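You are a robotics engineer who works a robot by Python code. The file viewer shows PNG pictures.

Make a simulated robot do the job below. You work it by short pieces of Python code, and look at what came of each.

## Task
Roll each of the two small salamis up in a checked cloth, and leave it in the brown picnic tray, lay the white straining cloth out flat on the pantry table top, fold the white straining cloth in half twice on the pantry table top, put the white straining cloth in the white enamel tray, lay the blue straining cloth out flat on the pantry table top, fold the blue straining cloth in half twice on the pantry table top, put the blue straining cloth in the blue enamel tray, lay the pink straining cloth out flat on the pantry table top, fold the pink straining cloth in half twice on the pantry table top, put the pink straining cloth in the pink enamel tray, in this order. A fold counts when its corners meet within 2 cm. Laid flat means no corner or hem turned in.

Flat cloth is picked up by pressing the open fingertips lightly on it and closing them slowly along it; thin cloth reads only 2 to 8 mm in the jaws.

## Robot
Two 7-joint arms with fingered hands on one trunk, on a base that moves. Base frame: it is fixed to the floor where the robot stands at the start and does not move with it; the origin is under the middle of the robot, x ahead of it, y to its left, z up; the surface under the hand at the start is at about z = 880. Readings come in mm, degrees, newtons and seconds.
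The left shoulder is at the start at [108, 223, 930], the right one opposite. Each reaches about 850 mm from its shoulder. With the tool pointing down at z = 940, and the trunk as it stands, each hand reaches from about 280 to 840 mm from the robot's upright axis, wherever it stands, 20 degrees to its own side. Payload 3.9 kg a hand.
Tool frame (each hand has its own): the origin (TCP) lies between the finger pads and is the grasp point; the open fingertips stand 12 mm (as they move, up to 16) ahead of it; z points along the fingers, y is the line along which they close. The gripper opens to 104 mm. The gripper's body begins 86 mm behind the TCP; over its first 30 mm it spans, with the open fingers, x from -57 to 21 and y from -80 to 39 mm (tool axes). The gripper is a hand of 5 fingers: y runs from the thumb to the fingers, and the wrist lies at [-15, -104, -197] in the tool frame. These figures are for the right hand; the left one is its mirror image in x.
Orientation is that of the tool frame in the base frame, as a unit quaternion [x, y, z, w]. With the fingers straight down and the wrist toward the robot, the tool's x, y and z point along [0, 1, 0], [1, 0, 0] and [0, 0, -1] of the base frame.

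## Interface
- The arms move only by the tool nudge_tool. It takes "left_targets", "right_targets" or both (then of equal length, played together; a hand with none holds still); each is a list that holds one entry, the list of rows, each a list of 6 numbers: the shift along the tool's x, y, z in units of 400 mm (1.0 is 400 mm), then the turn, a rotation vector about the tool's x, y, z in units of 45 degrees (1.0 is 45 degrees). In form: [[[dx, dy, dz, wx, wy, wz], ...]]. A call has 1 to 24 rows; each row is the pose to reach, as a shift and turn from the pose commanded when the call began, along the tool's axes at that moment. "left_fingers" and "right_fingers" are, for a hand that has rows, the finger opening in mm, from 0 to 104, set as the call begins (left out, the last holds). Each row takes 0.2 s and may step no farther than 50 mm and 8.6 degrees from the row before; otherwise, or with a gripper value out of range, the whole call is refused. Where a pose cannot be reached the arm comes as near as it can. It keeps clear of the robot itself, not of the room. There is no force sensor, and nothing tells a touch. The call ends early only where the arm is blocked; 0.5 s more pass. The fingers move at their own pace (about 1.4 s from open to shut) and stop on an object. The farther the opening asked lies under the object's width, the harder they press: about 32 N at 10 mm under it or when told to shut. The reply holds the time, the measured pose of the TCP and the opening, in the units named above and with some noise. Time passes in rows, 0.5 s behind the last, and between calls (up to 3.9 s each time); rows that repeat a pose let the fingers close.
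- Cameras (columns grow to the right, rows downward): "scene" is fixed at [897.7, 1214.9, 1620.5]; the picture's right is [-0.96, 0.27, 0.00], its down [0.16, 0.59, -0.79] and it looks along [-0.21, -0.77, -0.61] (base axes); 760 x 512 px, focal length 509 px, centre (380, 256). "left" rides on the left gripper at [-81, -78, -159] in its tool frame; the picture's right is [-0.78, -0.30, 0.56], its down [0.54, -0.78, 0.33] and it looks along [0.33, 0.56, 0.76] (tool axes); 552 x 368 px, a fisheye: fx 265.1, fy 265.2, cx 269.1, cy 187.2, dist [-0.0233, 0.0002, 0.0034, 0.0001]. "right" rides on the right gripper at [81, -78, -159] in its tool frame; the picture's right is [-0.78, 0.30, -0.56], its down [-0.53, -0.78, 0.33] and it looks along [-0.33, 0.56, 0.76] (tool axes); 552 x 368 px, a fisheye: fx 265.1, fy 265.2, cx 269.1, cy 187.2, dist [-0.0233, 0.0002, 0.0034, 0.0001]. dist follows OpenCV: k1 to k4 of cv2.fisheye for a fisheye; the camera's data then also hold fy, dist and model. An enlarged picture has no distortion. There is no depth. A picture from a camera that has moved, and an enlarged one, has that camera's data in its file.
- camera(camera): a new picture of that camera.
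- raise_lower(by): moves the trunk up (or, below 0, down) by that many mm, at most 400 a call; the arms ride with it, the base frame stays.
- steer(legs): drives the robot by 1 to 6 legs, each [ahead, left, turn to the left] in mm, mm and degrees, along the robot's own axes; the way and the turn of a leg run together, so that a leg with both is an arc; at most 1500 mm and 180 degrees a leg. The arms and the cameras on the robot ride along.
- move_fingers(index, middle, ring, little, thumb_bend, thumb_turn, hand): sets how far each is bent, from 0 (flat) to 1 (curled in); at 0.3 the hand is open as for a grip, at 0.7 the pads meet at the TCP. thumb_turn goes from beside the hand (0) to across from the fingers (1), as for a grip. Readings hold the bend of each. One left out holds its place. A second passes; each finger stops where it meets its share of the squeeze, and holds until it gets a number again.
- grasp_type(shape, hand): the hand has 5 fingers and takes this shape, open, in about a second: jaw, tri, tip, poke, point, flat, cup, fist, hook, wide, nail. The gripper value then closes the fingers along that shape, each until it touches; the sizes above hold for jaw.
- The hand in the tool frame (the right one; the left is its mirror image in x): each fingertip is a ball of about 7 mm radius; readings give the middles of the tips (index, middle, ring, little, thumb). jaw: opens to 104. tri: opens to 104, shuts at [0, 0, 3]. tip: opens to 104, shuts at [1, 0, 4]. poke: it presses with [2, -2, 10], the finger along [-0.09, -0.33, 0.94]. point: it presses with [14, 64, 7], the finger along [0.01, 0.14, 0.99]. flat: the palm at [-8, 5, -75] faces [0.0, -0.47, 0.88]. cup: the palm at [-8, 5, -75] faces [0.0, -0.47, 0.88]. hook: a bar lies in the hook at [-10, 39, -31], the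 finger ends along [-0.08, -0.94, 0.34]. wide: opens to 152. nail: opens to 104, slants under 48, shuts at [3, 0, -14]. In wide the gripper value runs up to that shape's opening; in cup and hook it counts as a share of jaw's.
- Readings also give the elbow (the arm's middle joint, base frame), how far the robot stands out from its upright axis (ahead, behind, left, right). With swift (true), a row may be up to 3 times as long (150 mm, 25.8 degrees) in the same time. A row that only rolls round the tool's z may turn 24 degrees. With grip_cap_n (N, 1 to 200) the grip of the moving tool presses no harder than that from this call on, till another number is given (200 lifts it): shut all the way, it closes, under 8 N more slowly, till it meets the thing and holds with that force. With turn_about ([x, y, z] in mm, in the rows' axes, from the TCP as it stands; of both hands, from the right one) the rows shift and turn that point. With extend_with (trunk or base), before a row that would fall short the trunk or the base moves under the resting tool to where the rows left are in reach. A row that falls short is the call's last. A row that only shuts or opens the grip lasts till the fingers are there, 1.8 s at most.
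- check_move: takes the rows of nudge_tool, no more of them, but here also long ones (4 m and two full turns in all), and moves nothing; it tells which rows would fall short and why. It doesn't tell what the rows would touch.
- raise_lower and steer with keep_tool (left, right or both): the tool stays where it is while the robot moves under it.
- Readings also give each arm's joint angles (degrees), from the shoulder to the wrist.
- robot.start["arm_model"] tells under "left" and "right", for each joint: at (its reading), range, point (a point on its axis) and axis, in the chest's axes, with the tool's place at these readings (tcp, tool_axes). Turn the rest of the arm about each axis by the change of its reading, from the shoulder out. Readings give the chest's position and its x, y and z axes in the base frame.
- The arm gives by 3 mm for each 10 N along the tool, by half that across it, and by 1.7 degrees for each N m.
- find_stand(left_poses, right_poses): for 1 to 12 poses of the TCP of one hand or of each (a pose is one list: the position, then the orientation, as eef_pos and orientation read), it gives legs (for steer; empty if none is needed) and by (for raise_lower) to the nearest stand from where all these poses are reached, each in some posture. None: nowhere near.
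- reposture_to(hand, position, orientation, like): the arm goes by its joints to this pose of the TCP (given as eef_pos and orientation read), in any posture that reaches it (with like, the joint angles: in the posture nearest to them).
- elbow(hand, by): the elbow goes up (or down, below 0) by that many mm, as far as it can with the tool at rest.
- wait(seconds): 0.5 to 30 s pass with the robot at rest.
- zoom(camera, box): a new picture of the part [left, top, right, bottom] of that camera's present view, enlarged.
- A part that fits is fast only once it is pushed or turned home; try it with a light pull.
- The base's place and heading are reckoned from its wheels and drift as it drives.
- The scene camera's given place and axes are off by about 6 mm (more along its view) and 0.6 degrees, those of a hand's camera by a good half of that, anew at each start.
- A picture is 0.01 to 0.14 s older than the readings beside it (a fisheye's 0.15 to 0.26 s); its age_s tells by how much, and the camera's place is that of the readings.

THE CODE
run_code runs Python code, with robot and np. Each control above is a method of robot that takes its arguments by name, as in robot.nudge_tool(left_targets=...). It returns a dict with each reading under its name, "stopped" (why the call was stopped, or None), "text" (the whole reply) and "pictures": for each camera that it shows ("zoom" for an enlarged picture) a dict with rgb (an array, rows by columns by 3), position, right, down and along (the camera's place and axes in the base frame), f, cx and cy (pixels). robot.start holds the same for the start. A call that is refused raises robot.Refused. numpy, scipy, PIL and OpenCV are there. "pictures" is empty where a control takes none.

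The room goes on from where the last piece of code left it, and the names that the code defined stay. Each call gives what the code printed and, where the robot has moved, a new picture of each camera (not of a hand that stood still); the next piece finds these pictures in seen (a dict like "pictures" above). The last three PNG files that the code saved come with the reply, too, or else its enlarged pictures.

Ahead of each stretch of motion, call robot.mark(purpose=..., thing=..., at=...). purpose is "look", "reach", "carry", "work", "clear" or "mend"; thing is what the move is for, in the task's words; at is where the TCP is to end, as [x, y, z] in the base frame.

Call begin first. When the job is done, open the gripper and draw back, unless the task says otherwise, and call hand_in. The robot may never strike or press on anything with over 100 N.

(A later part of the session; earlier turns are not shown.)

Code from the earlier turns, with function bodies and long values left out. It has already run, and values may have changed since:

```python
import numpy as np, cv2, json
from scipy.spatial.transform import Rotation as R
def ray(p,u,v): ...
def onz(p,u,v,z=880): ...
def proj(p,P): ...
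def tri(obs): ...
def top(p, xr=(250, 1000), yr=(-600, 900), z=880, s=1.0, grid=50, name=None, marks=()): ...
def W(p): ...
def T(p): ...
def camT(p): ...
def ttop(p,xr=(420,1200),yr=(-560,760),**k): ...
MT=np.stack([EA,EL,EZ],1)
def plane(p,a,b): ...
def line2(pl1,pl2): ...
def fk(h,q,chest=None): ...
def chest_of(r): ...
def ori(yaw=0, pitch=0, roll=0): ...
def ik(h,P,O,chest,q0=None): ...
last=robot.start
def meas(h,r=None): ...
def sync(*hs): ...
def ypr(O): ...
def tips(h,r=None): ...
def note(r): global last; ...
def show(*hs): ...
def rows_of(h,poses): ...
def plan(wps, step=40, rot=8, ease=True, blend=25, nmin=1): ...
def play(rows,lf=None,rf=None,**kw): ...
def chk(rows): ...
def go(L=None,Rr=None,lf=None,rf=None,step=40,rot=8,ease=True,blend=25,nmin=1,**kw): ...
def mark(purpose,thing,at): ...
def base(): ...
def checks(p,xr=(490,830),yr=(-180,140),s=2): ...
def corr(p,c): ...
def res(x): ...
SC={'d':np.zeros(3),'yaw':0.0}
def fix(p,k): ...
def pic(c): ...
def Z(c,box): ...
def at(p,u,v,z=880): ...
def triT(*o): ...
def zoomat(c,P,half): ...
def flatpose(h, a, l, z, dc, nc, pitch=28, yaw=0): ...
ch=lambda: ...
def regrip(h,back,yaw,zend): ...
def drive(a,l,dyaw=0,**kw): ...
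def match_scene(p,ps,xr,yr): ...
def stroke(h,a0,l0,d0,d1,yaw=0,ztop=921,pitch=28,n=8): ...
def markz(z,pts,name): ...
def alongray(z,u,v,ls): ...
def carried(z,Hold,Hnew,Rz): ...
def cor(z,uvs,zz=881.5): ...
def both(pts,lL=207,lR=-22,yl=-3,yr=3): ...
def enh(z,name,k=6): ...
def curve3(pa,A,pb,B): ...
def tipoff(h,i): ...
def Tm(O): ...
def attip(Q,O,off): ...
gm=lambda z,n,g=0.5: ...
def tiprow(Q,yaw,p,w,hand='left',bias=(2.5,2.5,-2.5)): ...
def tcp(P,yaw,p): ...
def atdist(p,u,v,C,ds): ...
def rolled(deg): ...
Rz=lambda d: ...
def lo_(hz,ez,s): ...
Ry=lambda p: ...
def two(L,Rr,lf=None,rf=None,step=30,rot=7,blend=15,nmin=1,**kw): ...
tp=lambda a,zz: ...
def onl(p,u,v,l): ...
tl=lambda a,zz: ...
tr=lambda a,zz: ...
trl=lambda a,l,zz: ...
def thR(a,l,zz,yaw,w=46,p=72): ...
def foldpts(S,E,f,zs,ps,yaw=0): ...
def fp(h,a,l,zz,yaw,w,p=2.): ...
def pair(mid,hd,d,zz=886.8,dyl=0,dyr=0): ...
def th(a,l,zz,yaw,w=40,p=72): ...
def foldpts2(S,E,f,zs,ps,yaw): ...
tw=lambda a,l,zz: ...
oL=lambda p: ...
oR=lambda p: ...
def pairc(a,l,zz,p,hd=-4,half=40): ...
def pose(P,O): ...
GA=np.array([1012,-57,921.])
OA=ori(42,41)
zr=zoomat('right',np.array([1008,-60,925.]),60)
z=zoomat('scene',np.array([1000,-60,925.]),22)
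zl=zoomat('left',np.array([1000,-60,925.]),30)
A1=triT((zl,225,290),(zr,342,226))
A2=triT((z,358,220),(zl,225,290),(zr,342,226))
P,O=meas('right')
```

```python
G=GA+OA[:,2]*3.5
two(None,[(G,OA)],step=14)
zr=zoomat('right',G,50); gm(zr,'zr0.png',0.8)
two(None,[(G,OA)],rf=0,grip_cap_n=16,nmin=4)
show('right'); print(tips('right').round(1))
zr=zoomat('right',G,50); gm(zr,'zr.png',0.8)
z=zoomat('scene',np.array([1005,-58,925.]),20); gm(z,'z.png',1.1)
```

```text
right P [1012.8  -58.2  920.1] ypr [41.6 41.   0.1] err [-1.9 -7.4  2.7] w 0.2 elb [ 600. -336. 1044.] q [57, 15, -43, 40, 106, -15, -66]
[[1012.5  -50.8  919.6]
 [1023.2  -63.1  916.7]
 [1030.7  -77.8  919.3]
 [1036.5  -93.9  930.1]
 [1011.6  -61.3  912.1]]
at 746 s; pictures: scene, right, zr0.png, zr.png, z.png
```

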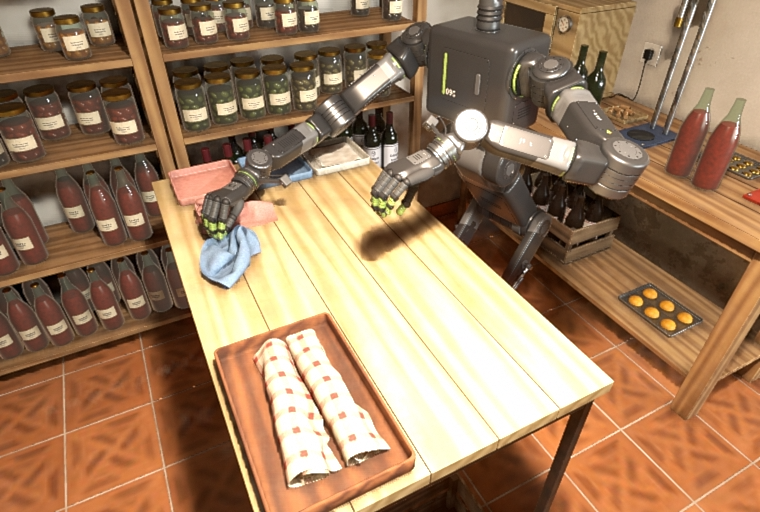

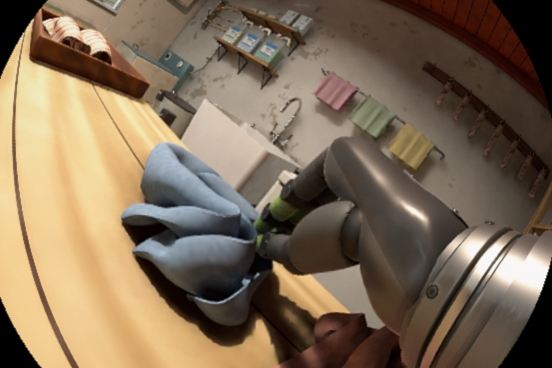

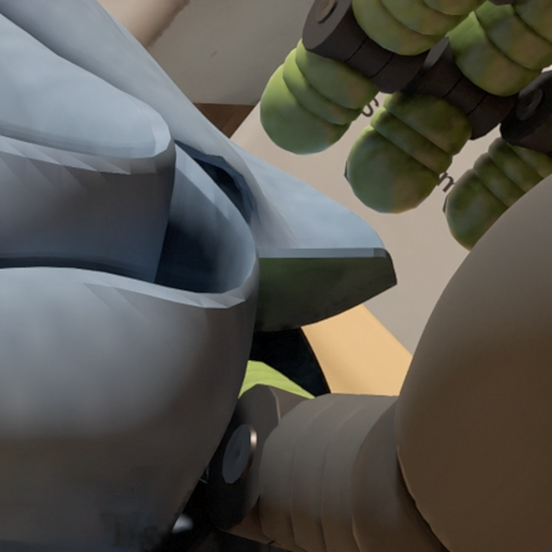

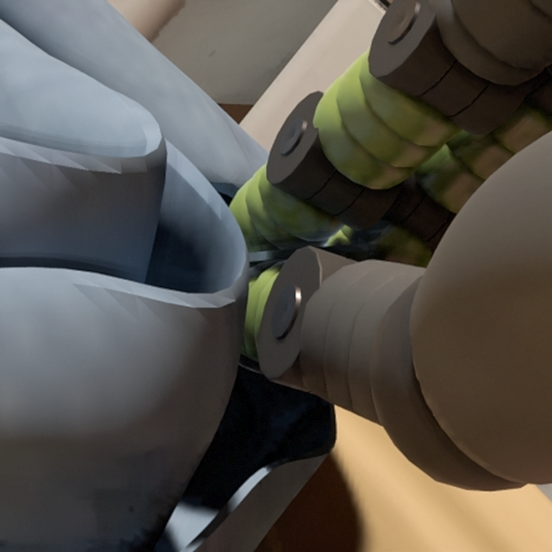

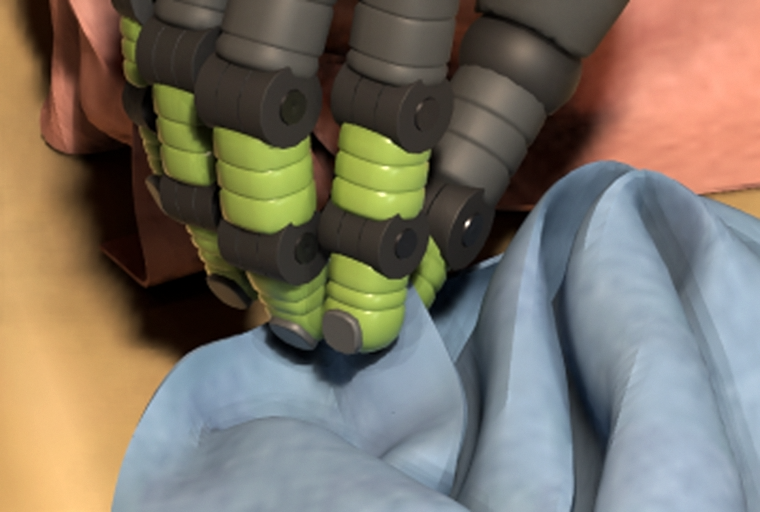

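```python
mark('carry','blue straining cloth, lift it by its corner',(721,-45,1330))
OLh=lo_(-58,3,0)
two([((690,230,1065),ori(-2,20,-15)),((660,235,1070),ori(8,16,-45)),((635,230,1075),ori(20,8,-72)),((620,220,1080),OLh)],
    [((1003,-30,1000),ori(40,38)),((975,5,1140),ori(36,32)),((890,0,1290),ori(32,22)),((740,-40,1335),ori(30,10))],step=26,blend=30,lf=36)
show()
```

```text
left P [ 619.2  219.5 1081.4] ypr [-149.3 -178.9  -88. ] err [3.2 2.  0.4] w 36.9 elb [ 128.  376. 1055.] q [-4, 62, -6, 118, 144, -9, 8]
right P [ 741.4  -41.2 1336.7] ypr [29.6  9.9  0.1] err [ 0.4 -5.9  2.7] w 0.2 elb [ 627. -347. 1304.] q [106, 19, -52, 86, 64, -103, 43]
at 752 s; pictures: scene, right, left
```

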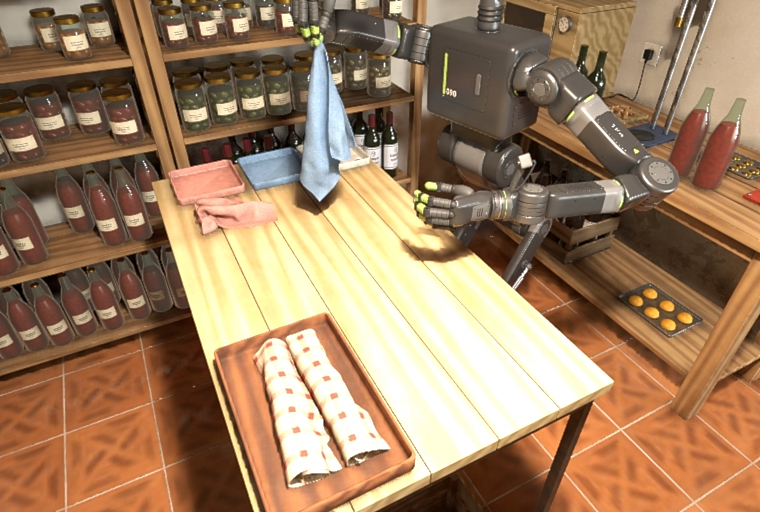

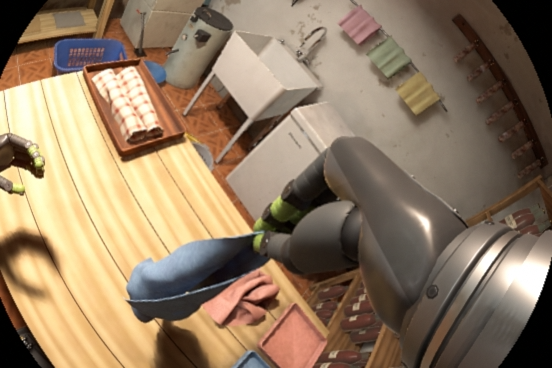

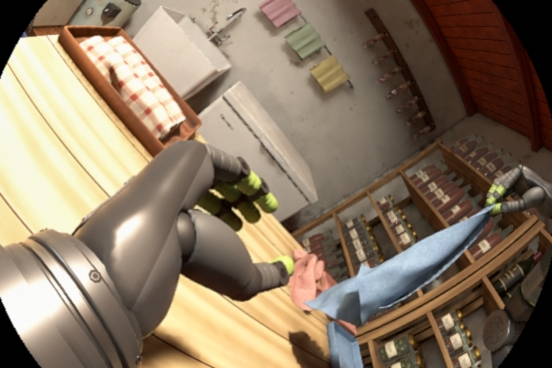

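```python
mark('carry','blue straining cloth, to the near part of the table',(600,-140,1335))
drive(95,-92,-14.9); note(robot.wait(seconds=1.0)); show()
P=meas('right')[0]
z=zoomat('scene',P-[0,0,190],70); gm(z,'z.png',1.0)
zl=zoomat('left',P-[0,0,200],125); gm(zl,'zl.png',0.8)
zr=zoomat('right',P-[0,0,200],95); gm(zr,'zr.png',0.7)
```

```text
base [103.7 -71.4   0.2]
left P [ 555.3  161.4 1081.9] ypr [-157.9  175.1  -87.6] err [3.5 1.8 0.6] w 36.9 elb [ 120.  439. 1056.] q [-4, 62, -6, 118, 144, -9, 8]
right P [ 605.7 -120.1 1337.5] ypr [15.   9.9  0.1] err [ 0.6 -6.2  2.6] w 0.2 elb [ 419. -383. 1305.] q [106, 19, -52, 86, 64, -103, 43]
at 757 s; pictures: scene, right, left, z.png, zl.png, zr.png
```

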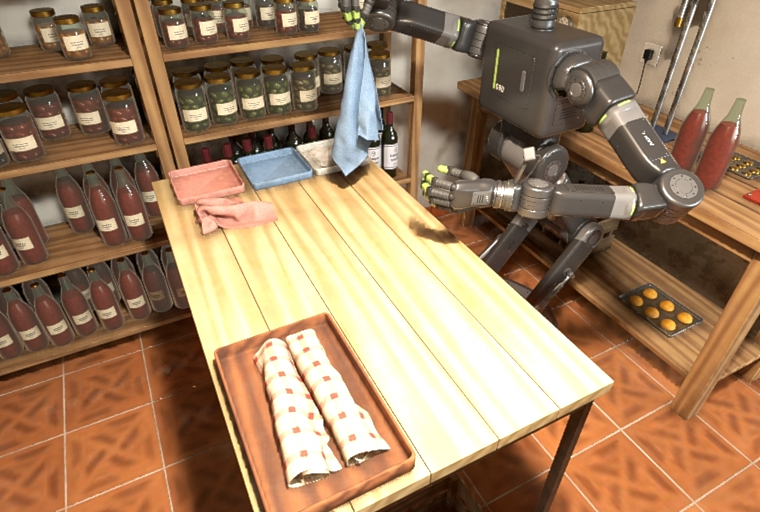

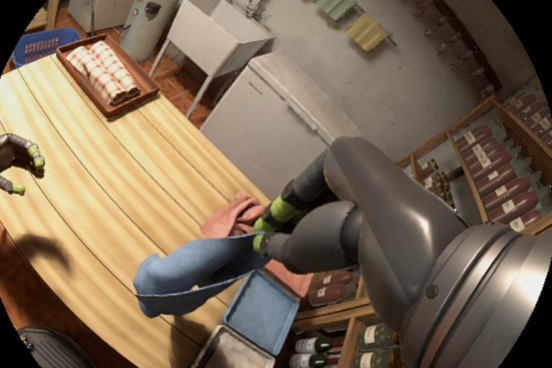

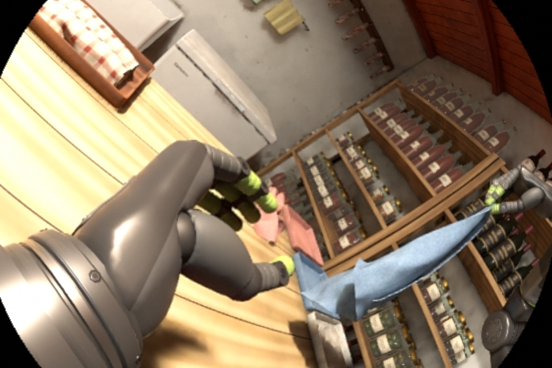

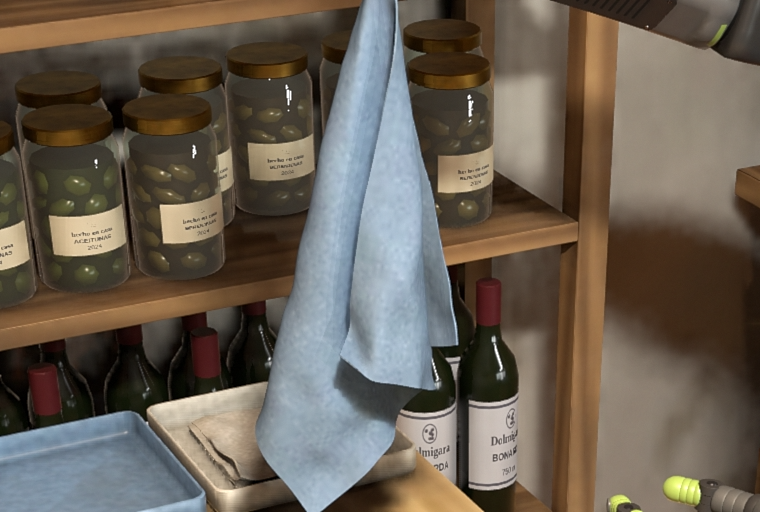

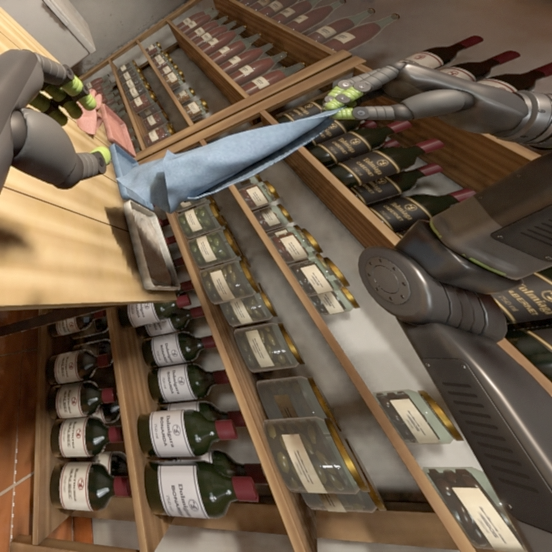

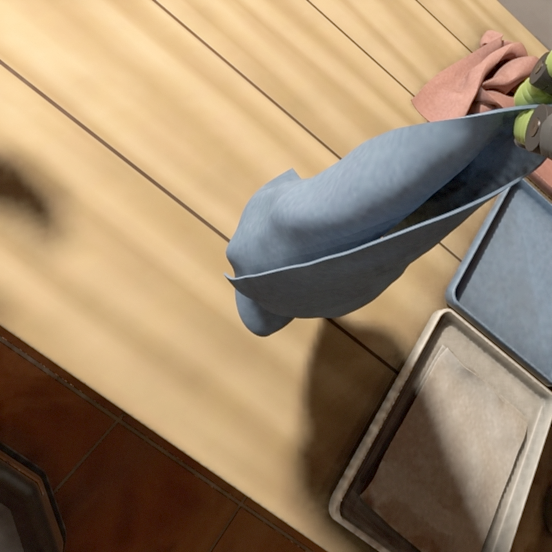

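```python
print(triT((z,341,353),(zl,166,151),(zr,295,169)), triT((z,457,345),(zr,225,274)))
C=triT((z,341,353),(zl,166,151),(zr,295,169))[0]+[-20,0,10]
z=zoomat('scene',C,30); gm(z,'z.png',1.1)
zl=zoomat('left',C,42); gm(zl,'zl.png',1.0)
zr=zoomat('right',C,50); gm(zr,'zr.png',0.8)
```

```text
(array([ 635. ,  -79.2, 1093.1]), [19.2, 1.5, 20.1]) (array([ 553.1,  -90.2, 1083.2]), [8.1, 8.1])
at 761 s; pictures: z.png, zl.png, zr.png
```

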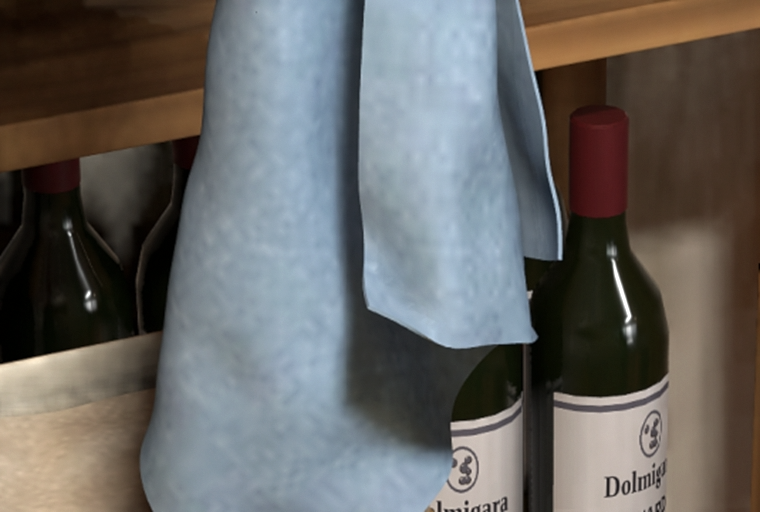

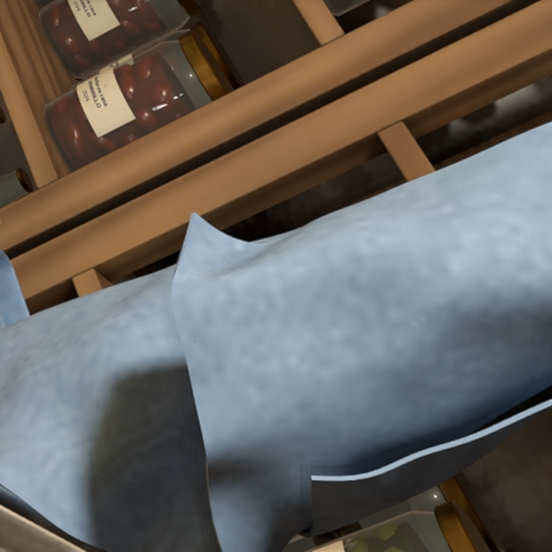

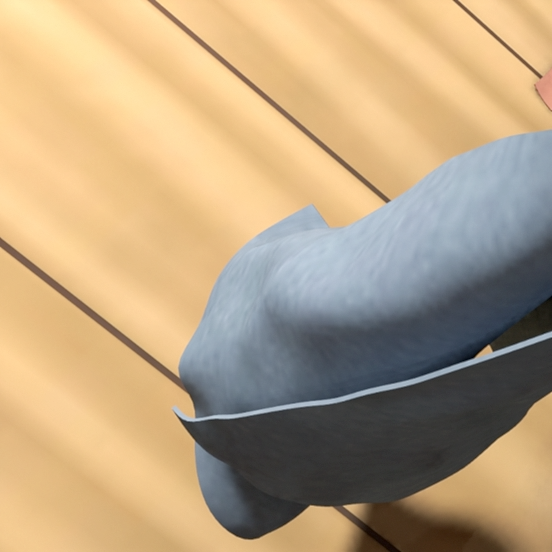

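```python
print(SC)
za=zoomat('scene',tips('left')[[0,4]].mean(0),16); gm(za,'za.png',0.8)
zb=zoomat('scene',np.array([585,-383,900.]),34); gm(zb,'zb.png',1.0)
zc=zoomat('right',np.array([620,-383,900.]),75); gm(zc,'zc.png',0.8)
print(proj(camT(za),tips('left')).round())
```

```text
{'d': array([-1.4,  0. ,  0. ]), 'yaw': 0.0}
[[253. 297.]
 [240. 406.]
 [257. 520.]
 [295. 649.]
 [504. 216.]]
at 761 s; pictures: za.png, zb.png, zc.png
```

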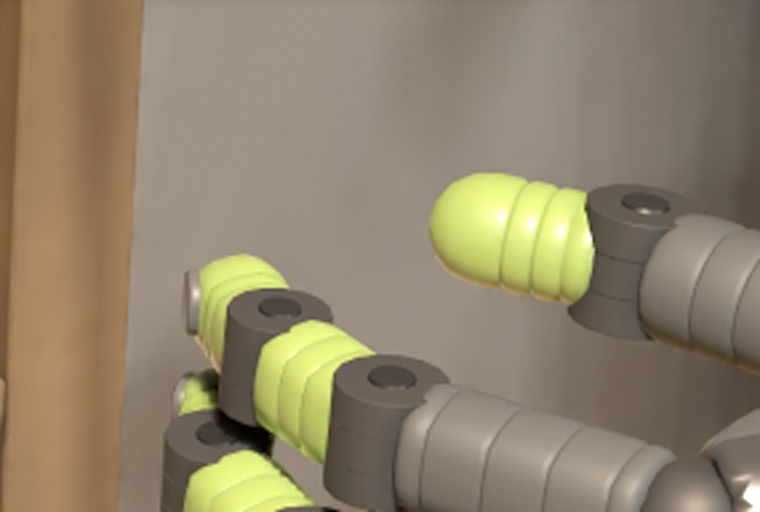

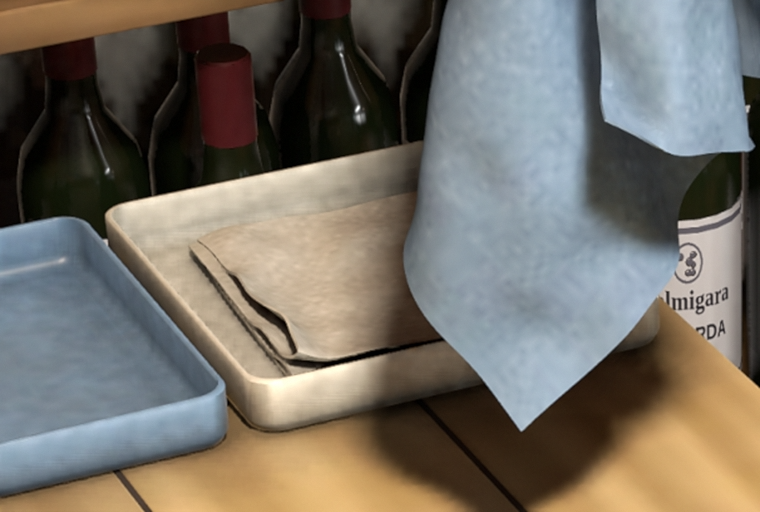

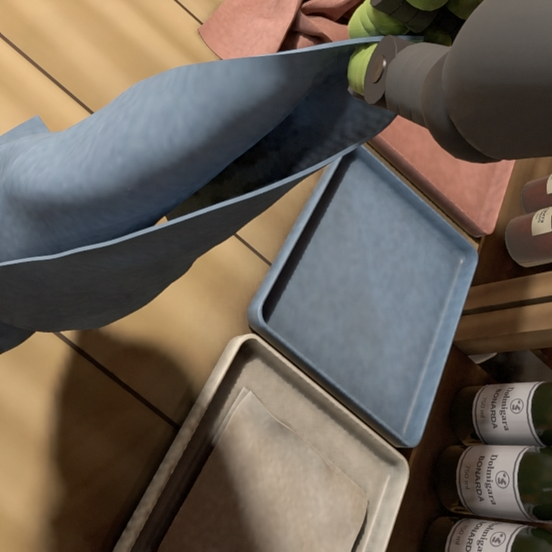

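```python
print('right cam',cor(zc,[(58,333),(172,424),(237,236),(268,264),(2,35),(90,110)],880).tolist(), cor(zc,[(240,329),(412,462),(245,317)],903).tolist())
print('scene',cor(zb,[(424,403),(520,510),(120,472)],880).tolist(), cor(zb,[(254,383),(103,210),(228,388)],903).tolist())
z=zoomat('scene',C,30); zl=zoomat('left',C,42); zr=zoomat('right',C,50); gm(z,'z.png',1.1); gm(zl,'zl.png',1.0); gm(zr,'zr.png',0.8)
```

```text
right cam [[602.3, -184.0], [602.6, -290.8], [732.4, -256.8], [731.8, -293.6], [730.2, -2.7], [731.2, -93.8]] [[671.5, -291.7], [678.6, -478.7], [680.3, -290.4]]
scene [[605.7, -289.8], [606.8, -192.7], [734.8, -291.2]] [[675.2, -295.1], [676.0, -471.9], [685.9, -295.8]]
at 761 s; pictures: z.png, zl.png, zr.png
```

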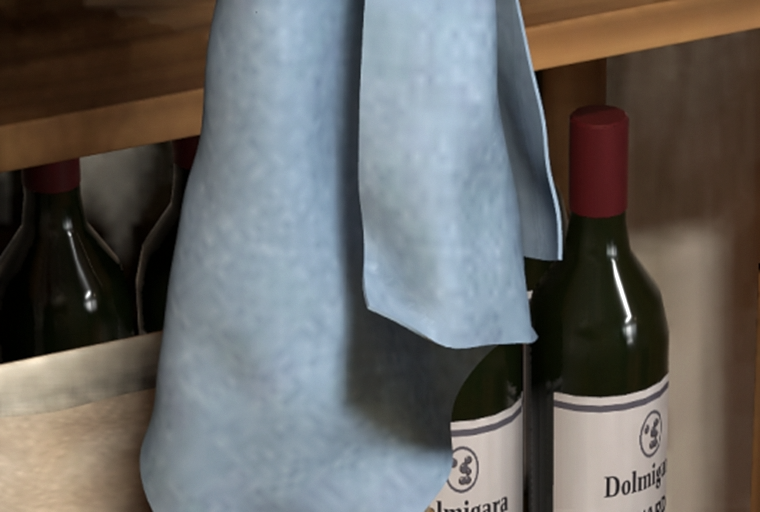

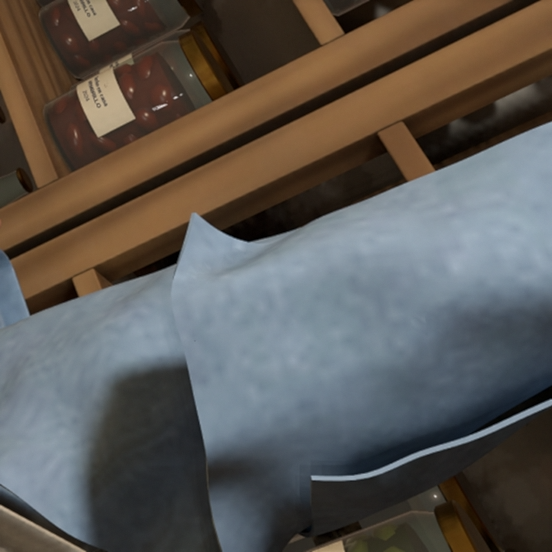

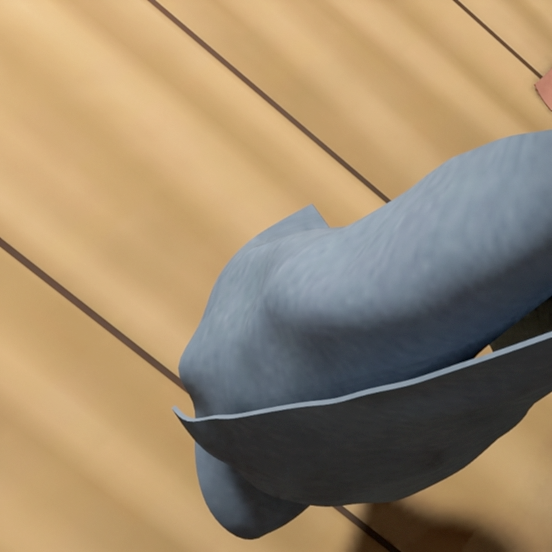

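```python
SC['d']=np.array([-4.4,0.,0.])
z=zoomat('scene',C+[-3,0,0],30); gm(z,'z.png',1.1)
print(triT((z,367,307),(zl,193,212),(zr,312,204)), triT((zl,193,212),(zr,312,204)))
print(curve3(zl,[(184,240),(175,270),(172,300),(185,350),(200,430),(208,490)],z,[(367,307),(400,322),(448,347),(490,345),(535,340)]).round(1))
print(curve3(zl,[(184,240),(175,270),(172,300),(185,350)],zr,[(312,204),(280,222),(243,246),(215,285),(198,330),(180,370)]).round(1))
print(curve3(zl,[(220,231),(250,241),(300,227),(380,195)],z,[(367,307),(363,270),(365,235),(359,170),(362,80),(365,0)]).round(1))
print('C3',triT((z,561,260),(zl,311,477),(zr,174,407)))
```

```text
(array([ 623. ,  -67.5, 1095.5]), [1.6, 1.3, 0.9]) (array([ 623.3,  -68.2, 1096.4]), [0.5, 0.5])
[[ 617.6  -68.8 1090.7    0. ]
 [ 608.9  -65.  1085.5    0. ]
 [ 602.7  -67.6 1080.8    0. ]
 [ 597.8  -88.4 1074.     0. ]
 [ 587.8 -118.8 1062.     0. ]
 [ 579.  -139.6 1052.3    0. ]]
[[ 616.1  -65.8 1091.2    0. ]
 [ 608.1  -63.4 1085.8    0. ]
 [ 600.2  -62.4 1081.9    0.1]
 [ 587.8  -65.4 1079.     0.1]]
[[ 619.1  -75.7 1100.     0. ]
 [ 615.7  -81.9 1105.6    0. ]
 [ 614.9  -85.  1119.6    0. ]
 [ 614.1  -85.8 1143.1    0. ]]
C3 (array([ 553. ,  -81.8, 1091.1]), [2.2, 1.5, 1.2])
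at 761 s; pictures: z.png
```

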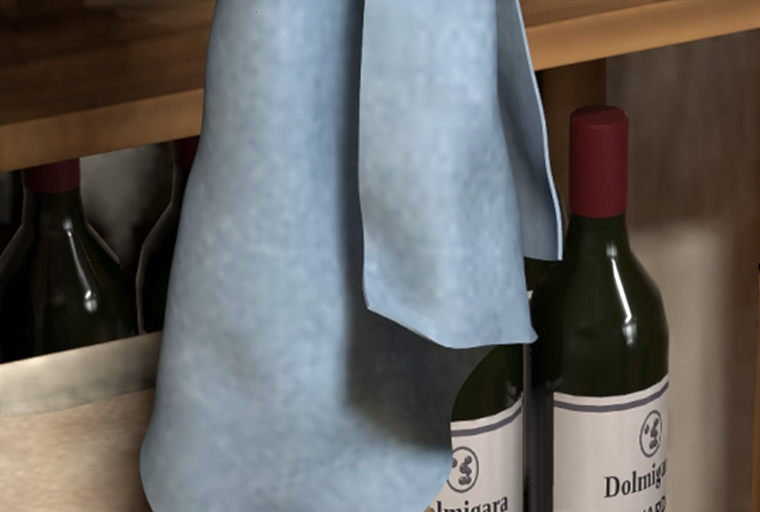

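```python
BL=np.array([3.5,2,0]); BR=np.array([0.6,-6.2,2.6])
OL=lo_(-108,8,-38); print(OL.T.round(2))
GP=np.array([579,-84,1096.])
mark('reach','blue straining cloth, second corner',GP)
PR=meas('right')[0]
two([(GP-OL[:,2]*85,OL)],[(PR,ori(53,10))],step=18,rot=4.5,lf=36)
note(robot.wait(seconds=2.0)); show()
C=GP+[0,8,0]
z=zoomat('scene',C,28); gm(z,'z.png',1.1)
zl=zoomat('left',C,62); gm(zl,'zl.png',1.0)
zr=zoomat('right',C,50); gm(zr,'zr.png',0.8)
```

```text
[[-0.62  0.09 -0.78]
 [ 0.72 -0.32 -0.61]
 [-0.31 -0.94  0.14]]
left P [ 606.    -3.5 1080.6] ypr [  81.1 -101.9  -50.6] err [ 4.5  2.5 -3.6] w 36.9 elb [ 323.  370. 1086.] q [58, 46, -58, 88, 131, -49, 59]
right P [ 605.5 -119.4 1337.2] ypr [52.8 10.1  0.1] err [ 0.4 -5.6  2.3] w 0.2 elb [ 426. -394. 1272.] q [100, 20, -42, 77, 82, -95, 5]
at 768 s; pictures: scene, right, left, z.png, zl.png, zr.png
```

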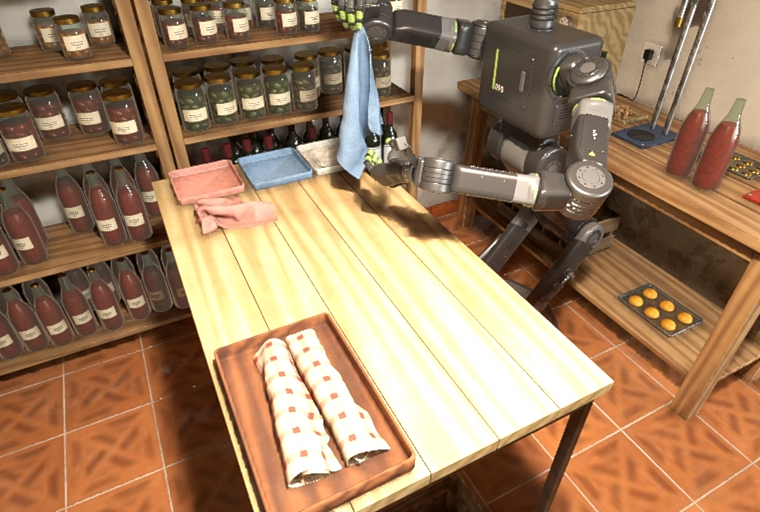

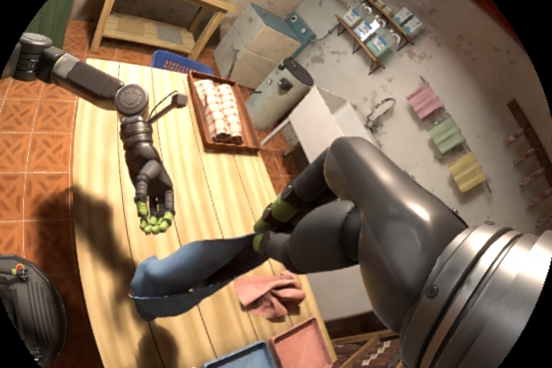

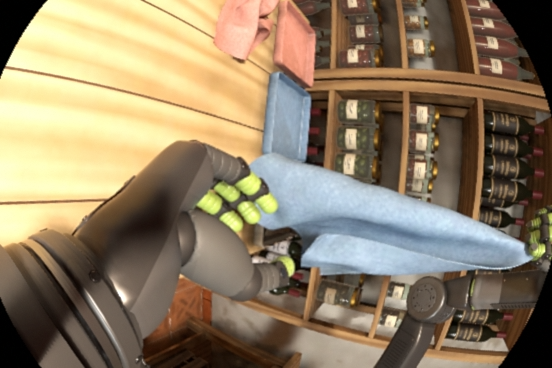

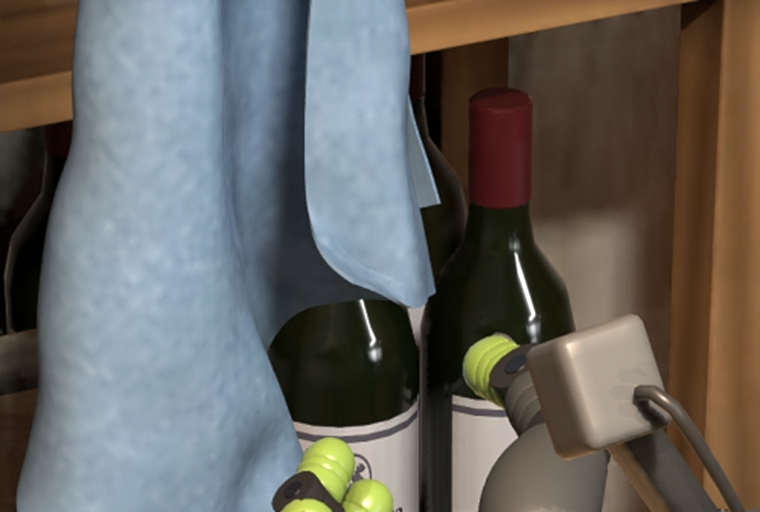

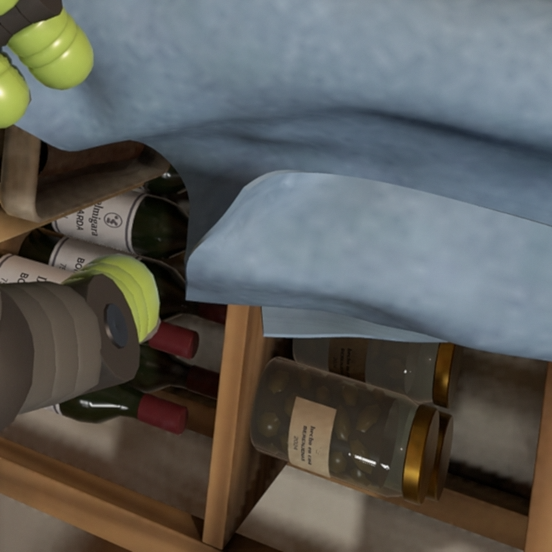

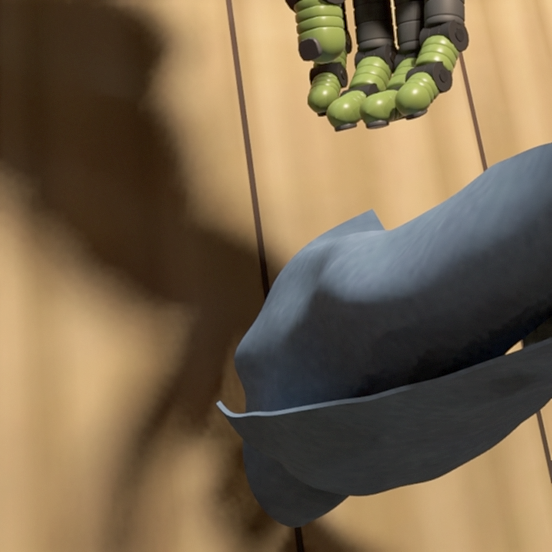

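```python
t1=triT((z,335,270),(zl,243,187),(zr,373,209)); print(t1, triT((zl,243,187),(zr,373,209)))
lh=curve3(zr,[(345,223),(310,244),(285,268),(262,305)],zl,[(243,187),(215,225),(190,258),(186,280),(187,300)]); print(lh.round(1))
uh=curve3(zr,[(380,220),(385,230)],zl,[(243,187),(260,175),(280,170),(330,173),(400,184)]); print(uh.round(1))
P,O=meas('left')
print('tool',((np.vstack([t1[0],lh[:,:3],uh[:,:3]])-P)@O).round(1))
```

```text
(array([ 595.1,  -69.7, 1096.4]), [1.2, 1.6, 0.6]) (array([ 595. ,  -69.2, 1095.6]), [1.0, 1.0])
[[ 587.2  -71.8 1091.     0.1]
 [ 576.4  -75.5 1084.3    0.1]
 [ 568.5  -81.2 1079.2    0. ]
 [ 560.9  -91.5 1074.9    0.1]]
[[ 597.   -74.6 1098.2    0. ]
 [ 597.5  -79.  1100.     0. ]]
tool [[-11.9   3.7  67.8]
 [ -3.    2.   71.5]
 [  8.6  -0.3  77.5]
 [ 16.9  -1.   84.6]
 [ 24.   -0.4  96.1]
 [-15.    5.5  72.1]
 [-17.1   6.1  76.3]]
at 768 s; pictures: none, as the robot has not moved
```

```python
BL=np.array([4.5,2.5,-3.6])
G=P+O@np.array([-4.5,3,83])
two([(G-O[:,2]*30,OL),(G,OL)],None,lf=30,step=14,blend=5)
show('left')
z=zoomat('scene',G,20); gm(z,'z.png',1.0)
zl=zoomat('left',G,50); gm(zl,'zl.png',0.9)
zr=zoomat('right',G,36); gm(zr,'zr.png',0.7)
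```

```text
left P [ 585.8  -83.8 1093.5] ypr [  80.9 -101.7  -50.5] err [ 5.   1.8 -3.2] w 30.1 elb [ 343.  348. 1094.] q [63, 41, -66, 95, 123, -38, 71]
at 771 s; pictures: scene, left, z.png, zl.png, zr.png
```

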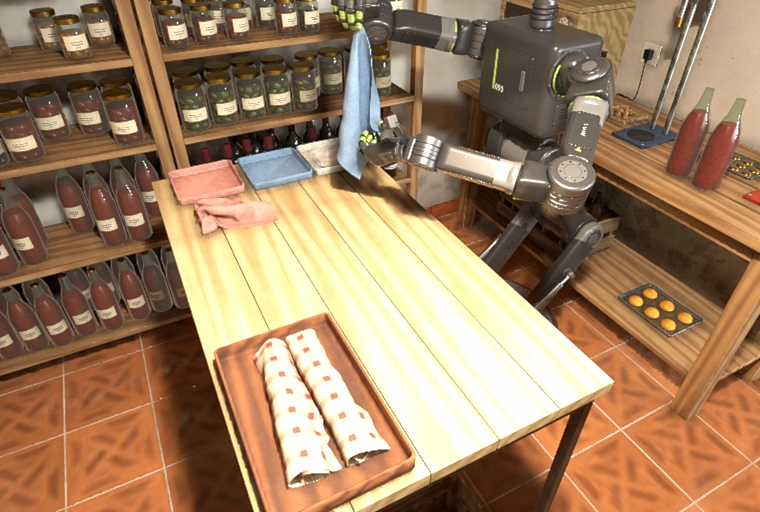

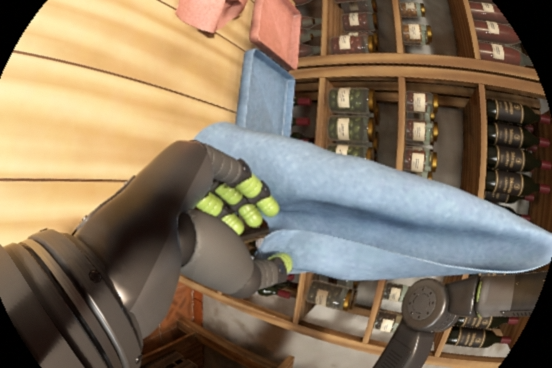

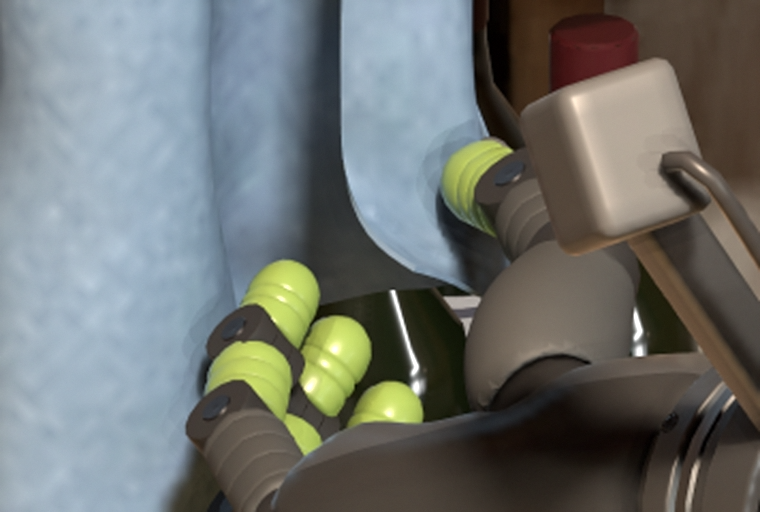

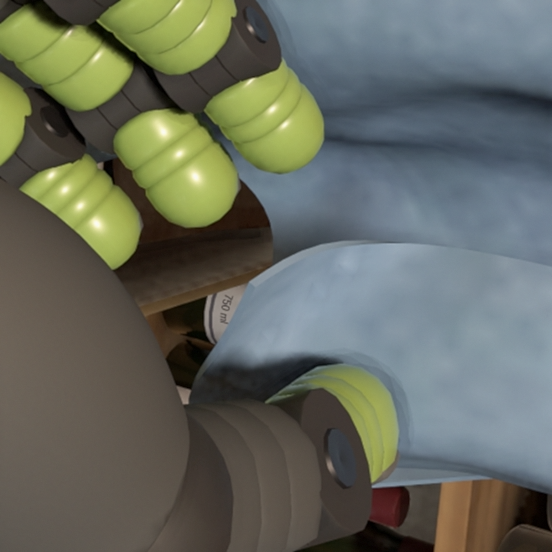

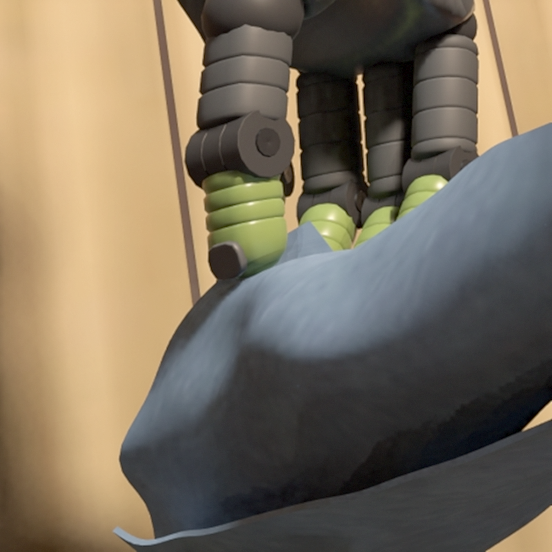

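```python
P,O=meas('left'); t1=triT((zl,252,285),(zr,310,221)); d=(t1[0]-P)@O; print(t1,d.round(1))
if d[2]<-7:
    two([(G,OL)],None,lf=0,grip_cap_n=16,nmin=4); show('left')
    z=zoomat('scene',G,20); gm(z,'z.png',1.0)
    zl=zoomat('left',G,50); gm(zl,'zl.png',0.9)
    zr=zoomat('right',G,36); gm(zr,'zr.png',0.7)
    print(np.linalg.norm(meas('left')[0]-meas('right')[0]))
```

```text
(array([ 584.5,  -76.6, 1093.9]), [1.2, 1.2]) [ 1.2 -3.4 -6.3]
at 771 s; pictures: none, as the robot has not moved
```

```python
z=zoomat('scene',G,20); gm(z,'z.png',1.0)
zl=zoomat('left',G,50); gm(zl,'zl.png',0.9)
zr=zoomat('right',G,36); gm(zr,'zr.png',0.7)
```

```text
at 771 s; pictures: z.png, zl.png, zr.png
```

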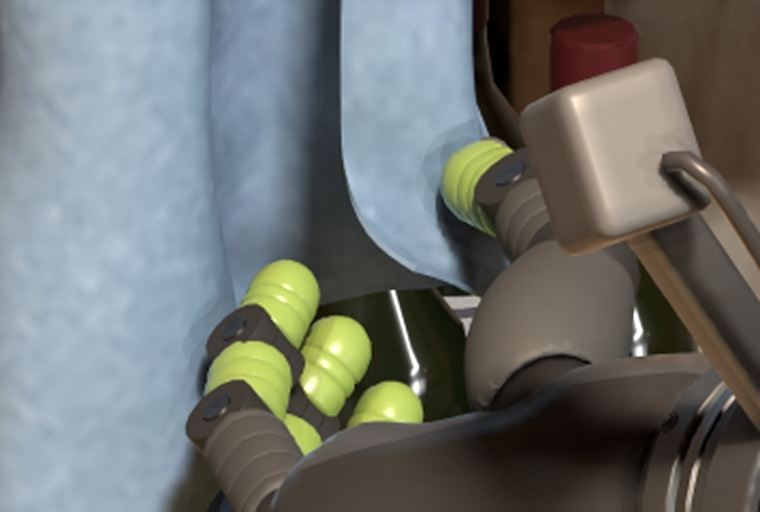

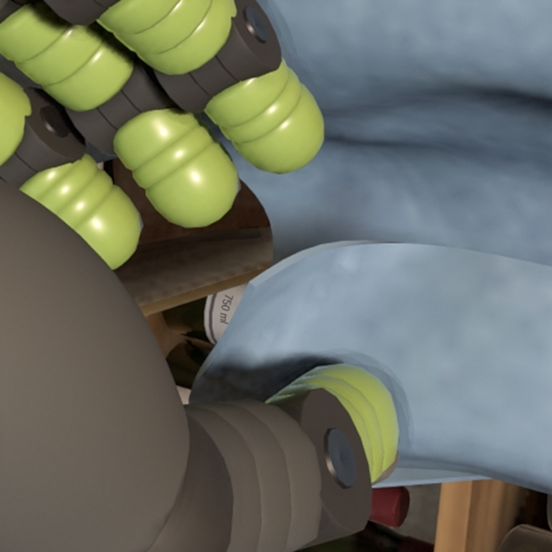

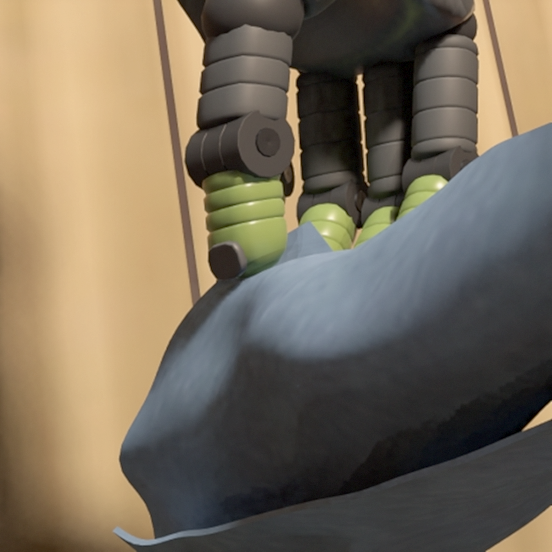

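```python
G=P+O@np.array([4,-6,7])
two([(G,OL)],None,step=6)
P,O=meas('left')
zl=zoomat('left',G,50); gm(zl,'zl.png',0.9)
zr=zoomat('right',G,36); gm(zr,'zr.png',0.7)
z=zoomat('scene',G,20); gm(z,'z.png',1.0)
```

```text
at 772 s; pictures: scene, left, zl.png, zr.png, z.png
```

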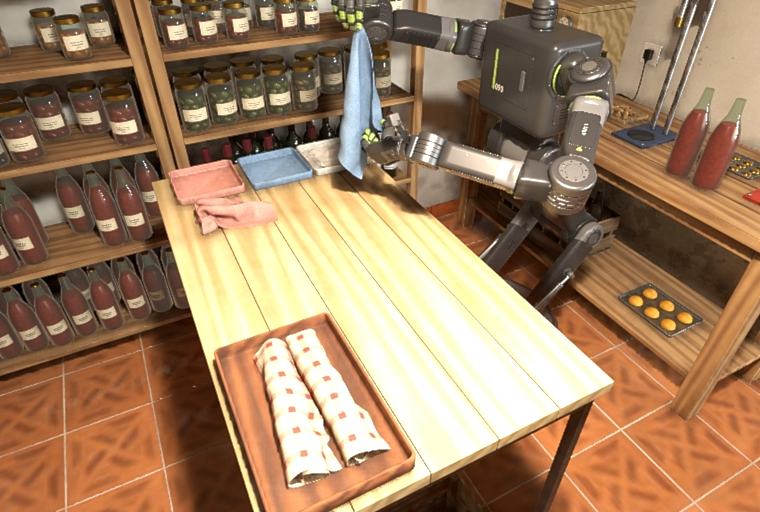

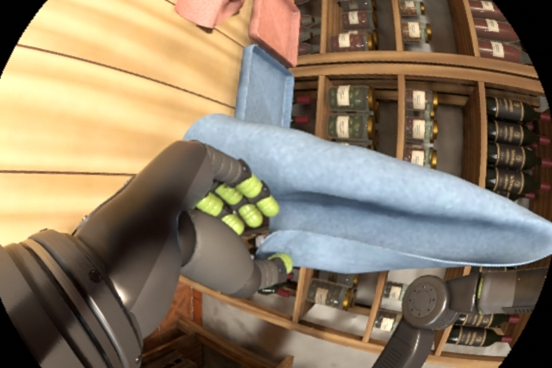

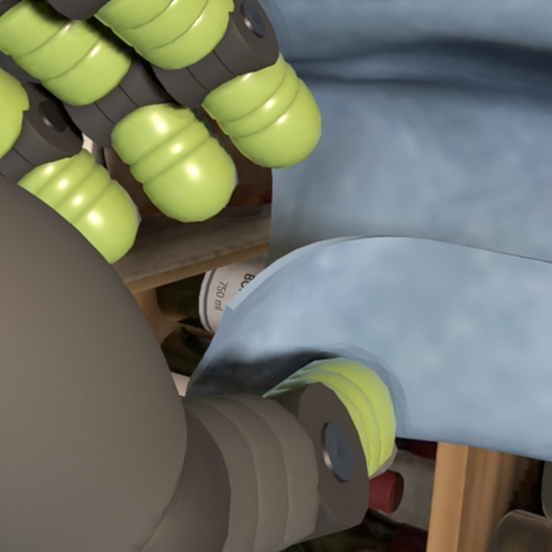

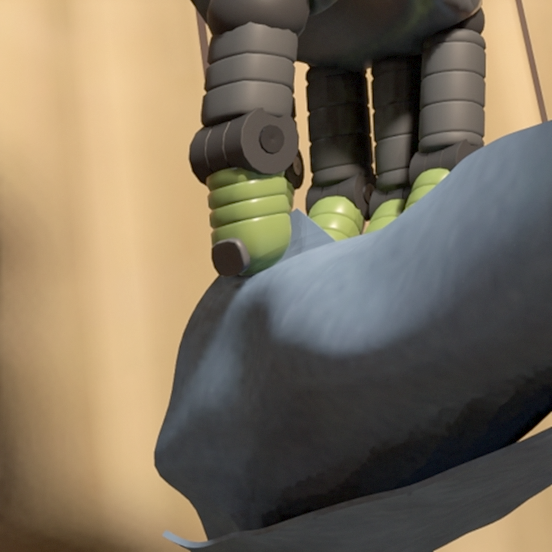

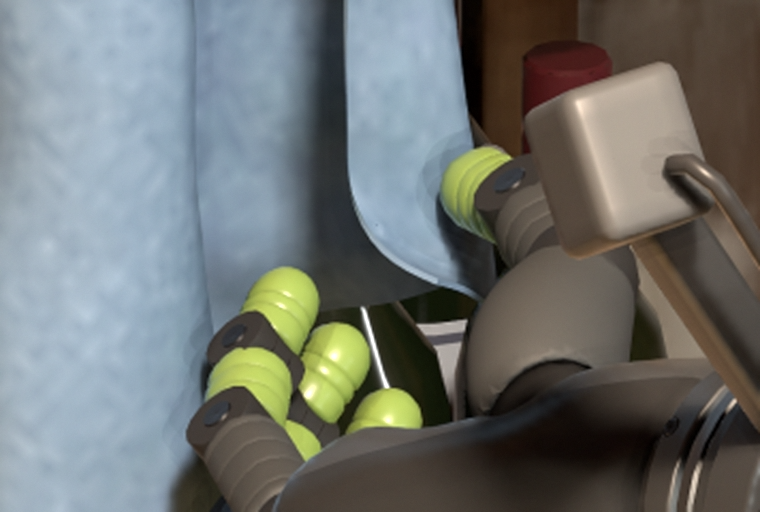

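```python
t1=triT((zl,229,305),(zr,296,208)); print(t1,((t1[0]-P)@O).round(1))
uh=curve3(zl,[(255,277),(290,253),(330,239),(380,236)],z,[(441,283),(410,270),(380,247),(358,215),(349,170),(346,100)]); print(uh.round(1),((uh[:,:3]-P)@O).round(1))
uh=curve3(zr,[(315,222),(335,240)],zl,[(229,305),(255,277),(290,253),(330,239),(380,236)]); print(((uh[:,:3]-P)@O).round(1))
```

```text
(array([ 573.3,  -77.7, 1094.7]), [0.8, 0.8]) [ 3.4 -4.9 -9.2]
[[ 576.5  -79.4 1096.9    0. ]
 [ 580.1  -82.  1100.3    0.1]
 [ 582.6  -84.1 1105.     0.1]
 [ 584.3  -84.7 1111.9    0.1]] [[ -0.5  -3.4  -8.3]
 [ -5.6  -2.1  -6.5]
 [-11.   -2.6  -4.7]
 [-17.5  -5.5  -3.7]]
[[-1.4 -1.8 -5.3]
 [-6.7  0.2  0.1]]
at 772 s; pictures: none, as the robot has not moved
```

```python
two([(G+O[:,2]*2,OL)],None,lf=0,grip_cap_n=16,nmin=5); show('left'); print(tips('left').round(1))
z=zoomat('scene',G,20); gm(z,'z.png',1.0)
zl=zoomat('left',G,50); gm(zl,'zl.png',0.9)
zr=zoomat('right',G,36); gm(zr,'zr.png',0.7)
print(np.linalg.norm(meas('left')[0]-meas('right')[0]))
```

```text
left P [ 576.2  -89.7 1095. ] ypr [  81.  -101.8  -50.5] err [ 4.5  2.7 -3.9] w 0.0 elb [ 342.  351. 1097.] q [63, 41, -66, 98, 121, -36, 73]
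[[ 582.3  -95.4 1103.2]
 [ 568.1  -91.7 1087.2]
 [ 558.8  -86.6 1073.1]
 [ 554.9  -75.1 1059.8]
 [ 571.3  -89.7 1099.5]]
245.73664765353985
at 775 s; pictures: scene, left, z.png, zl.png, zr.png
```

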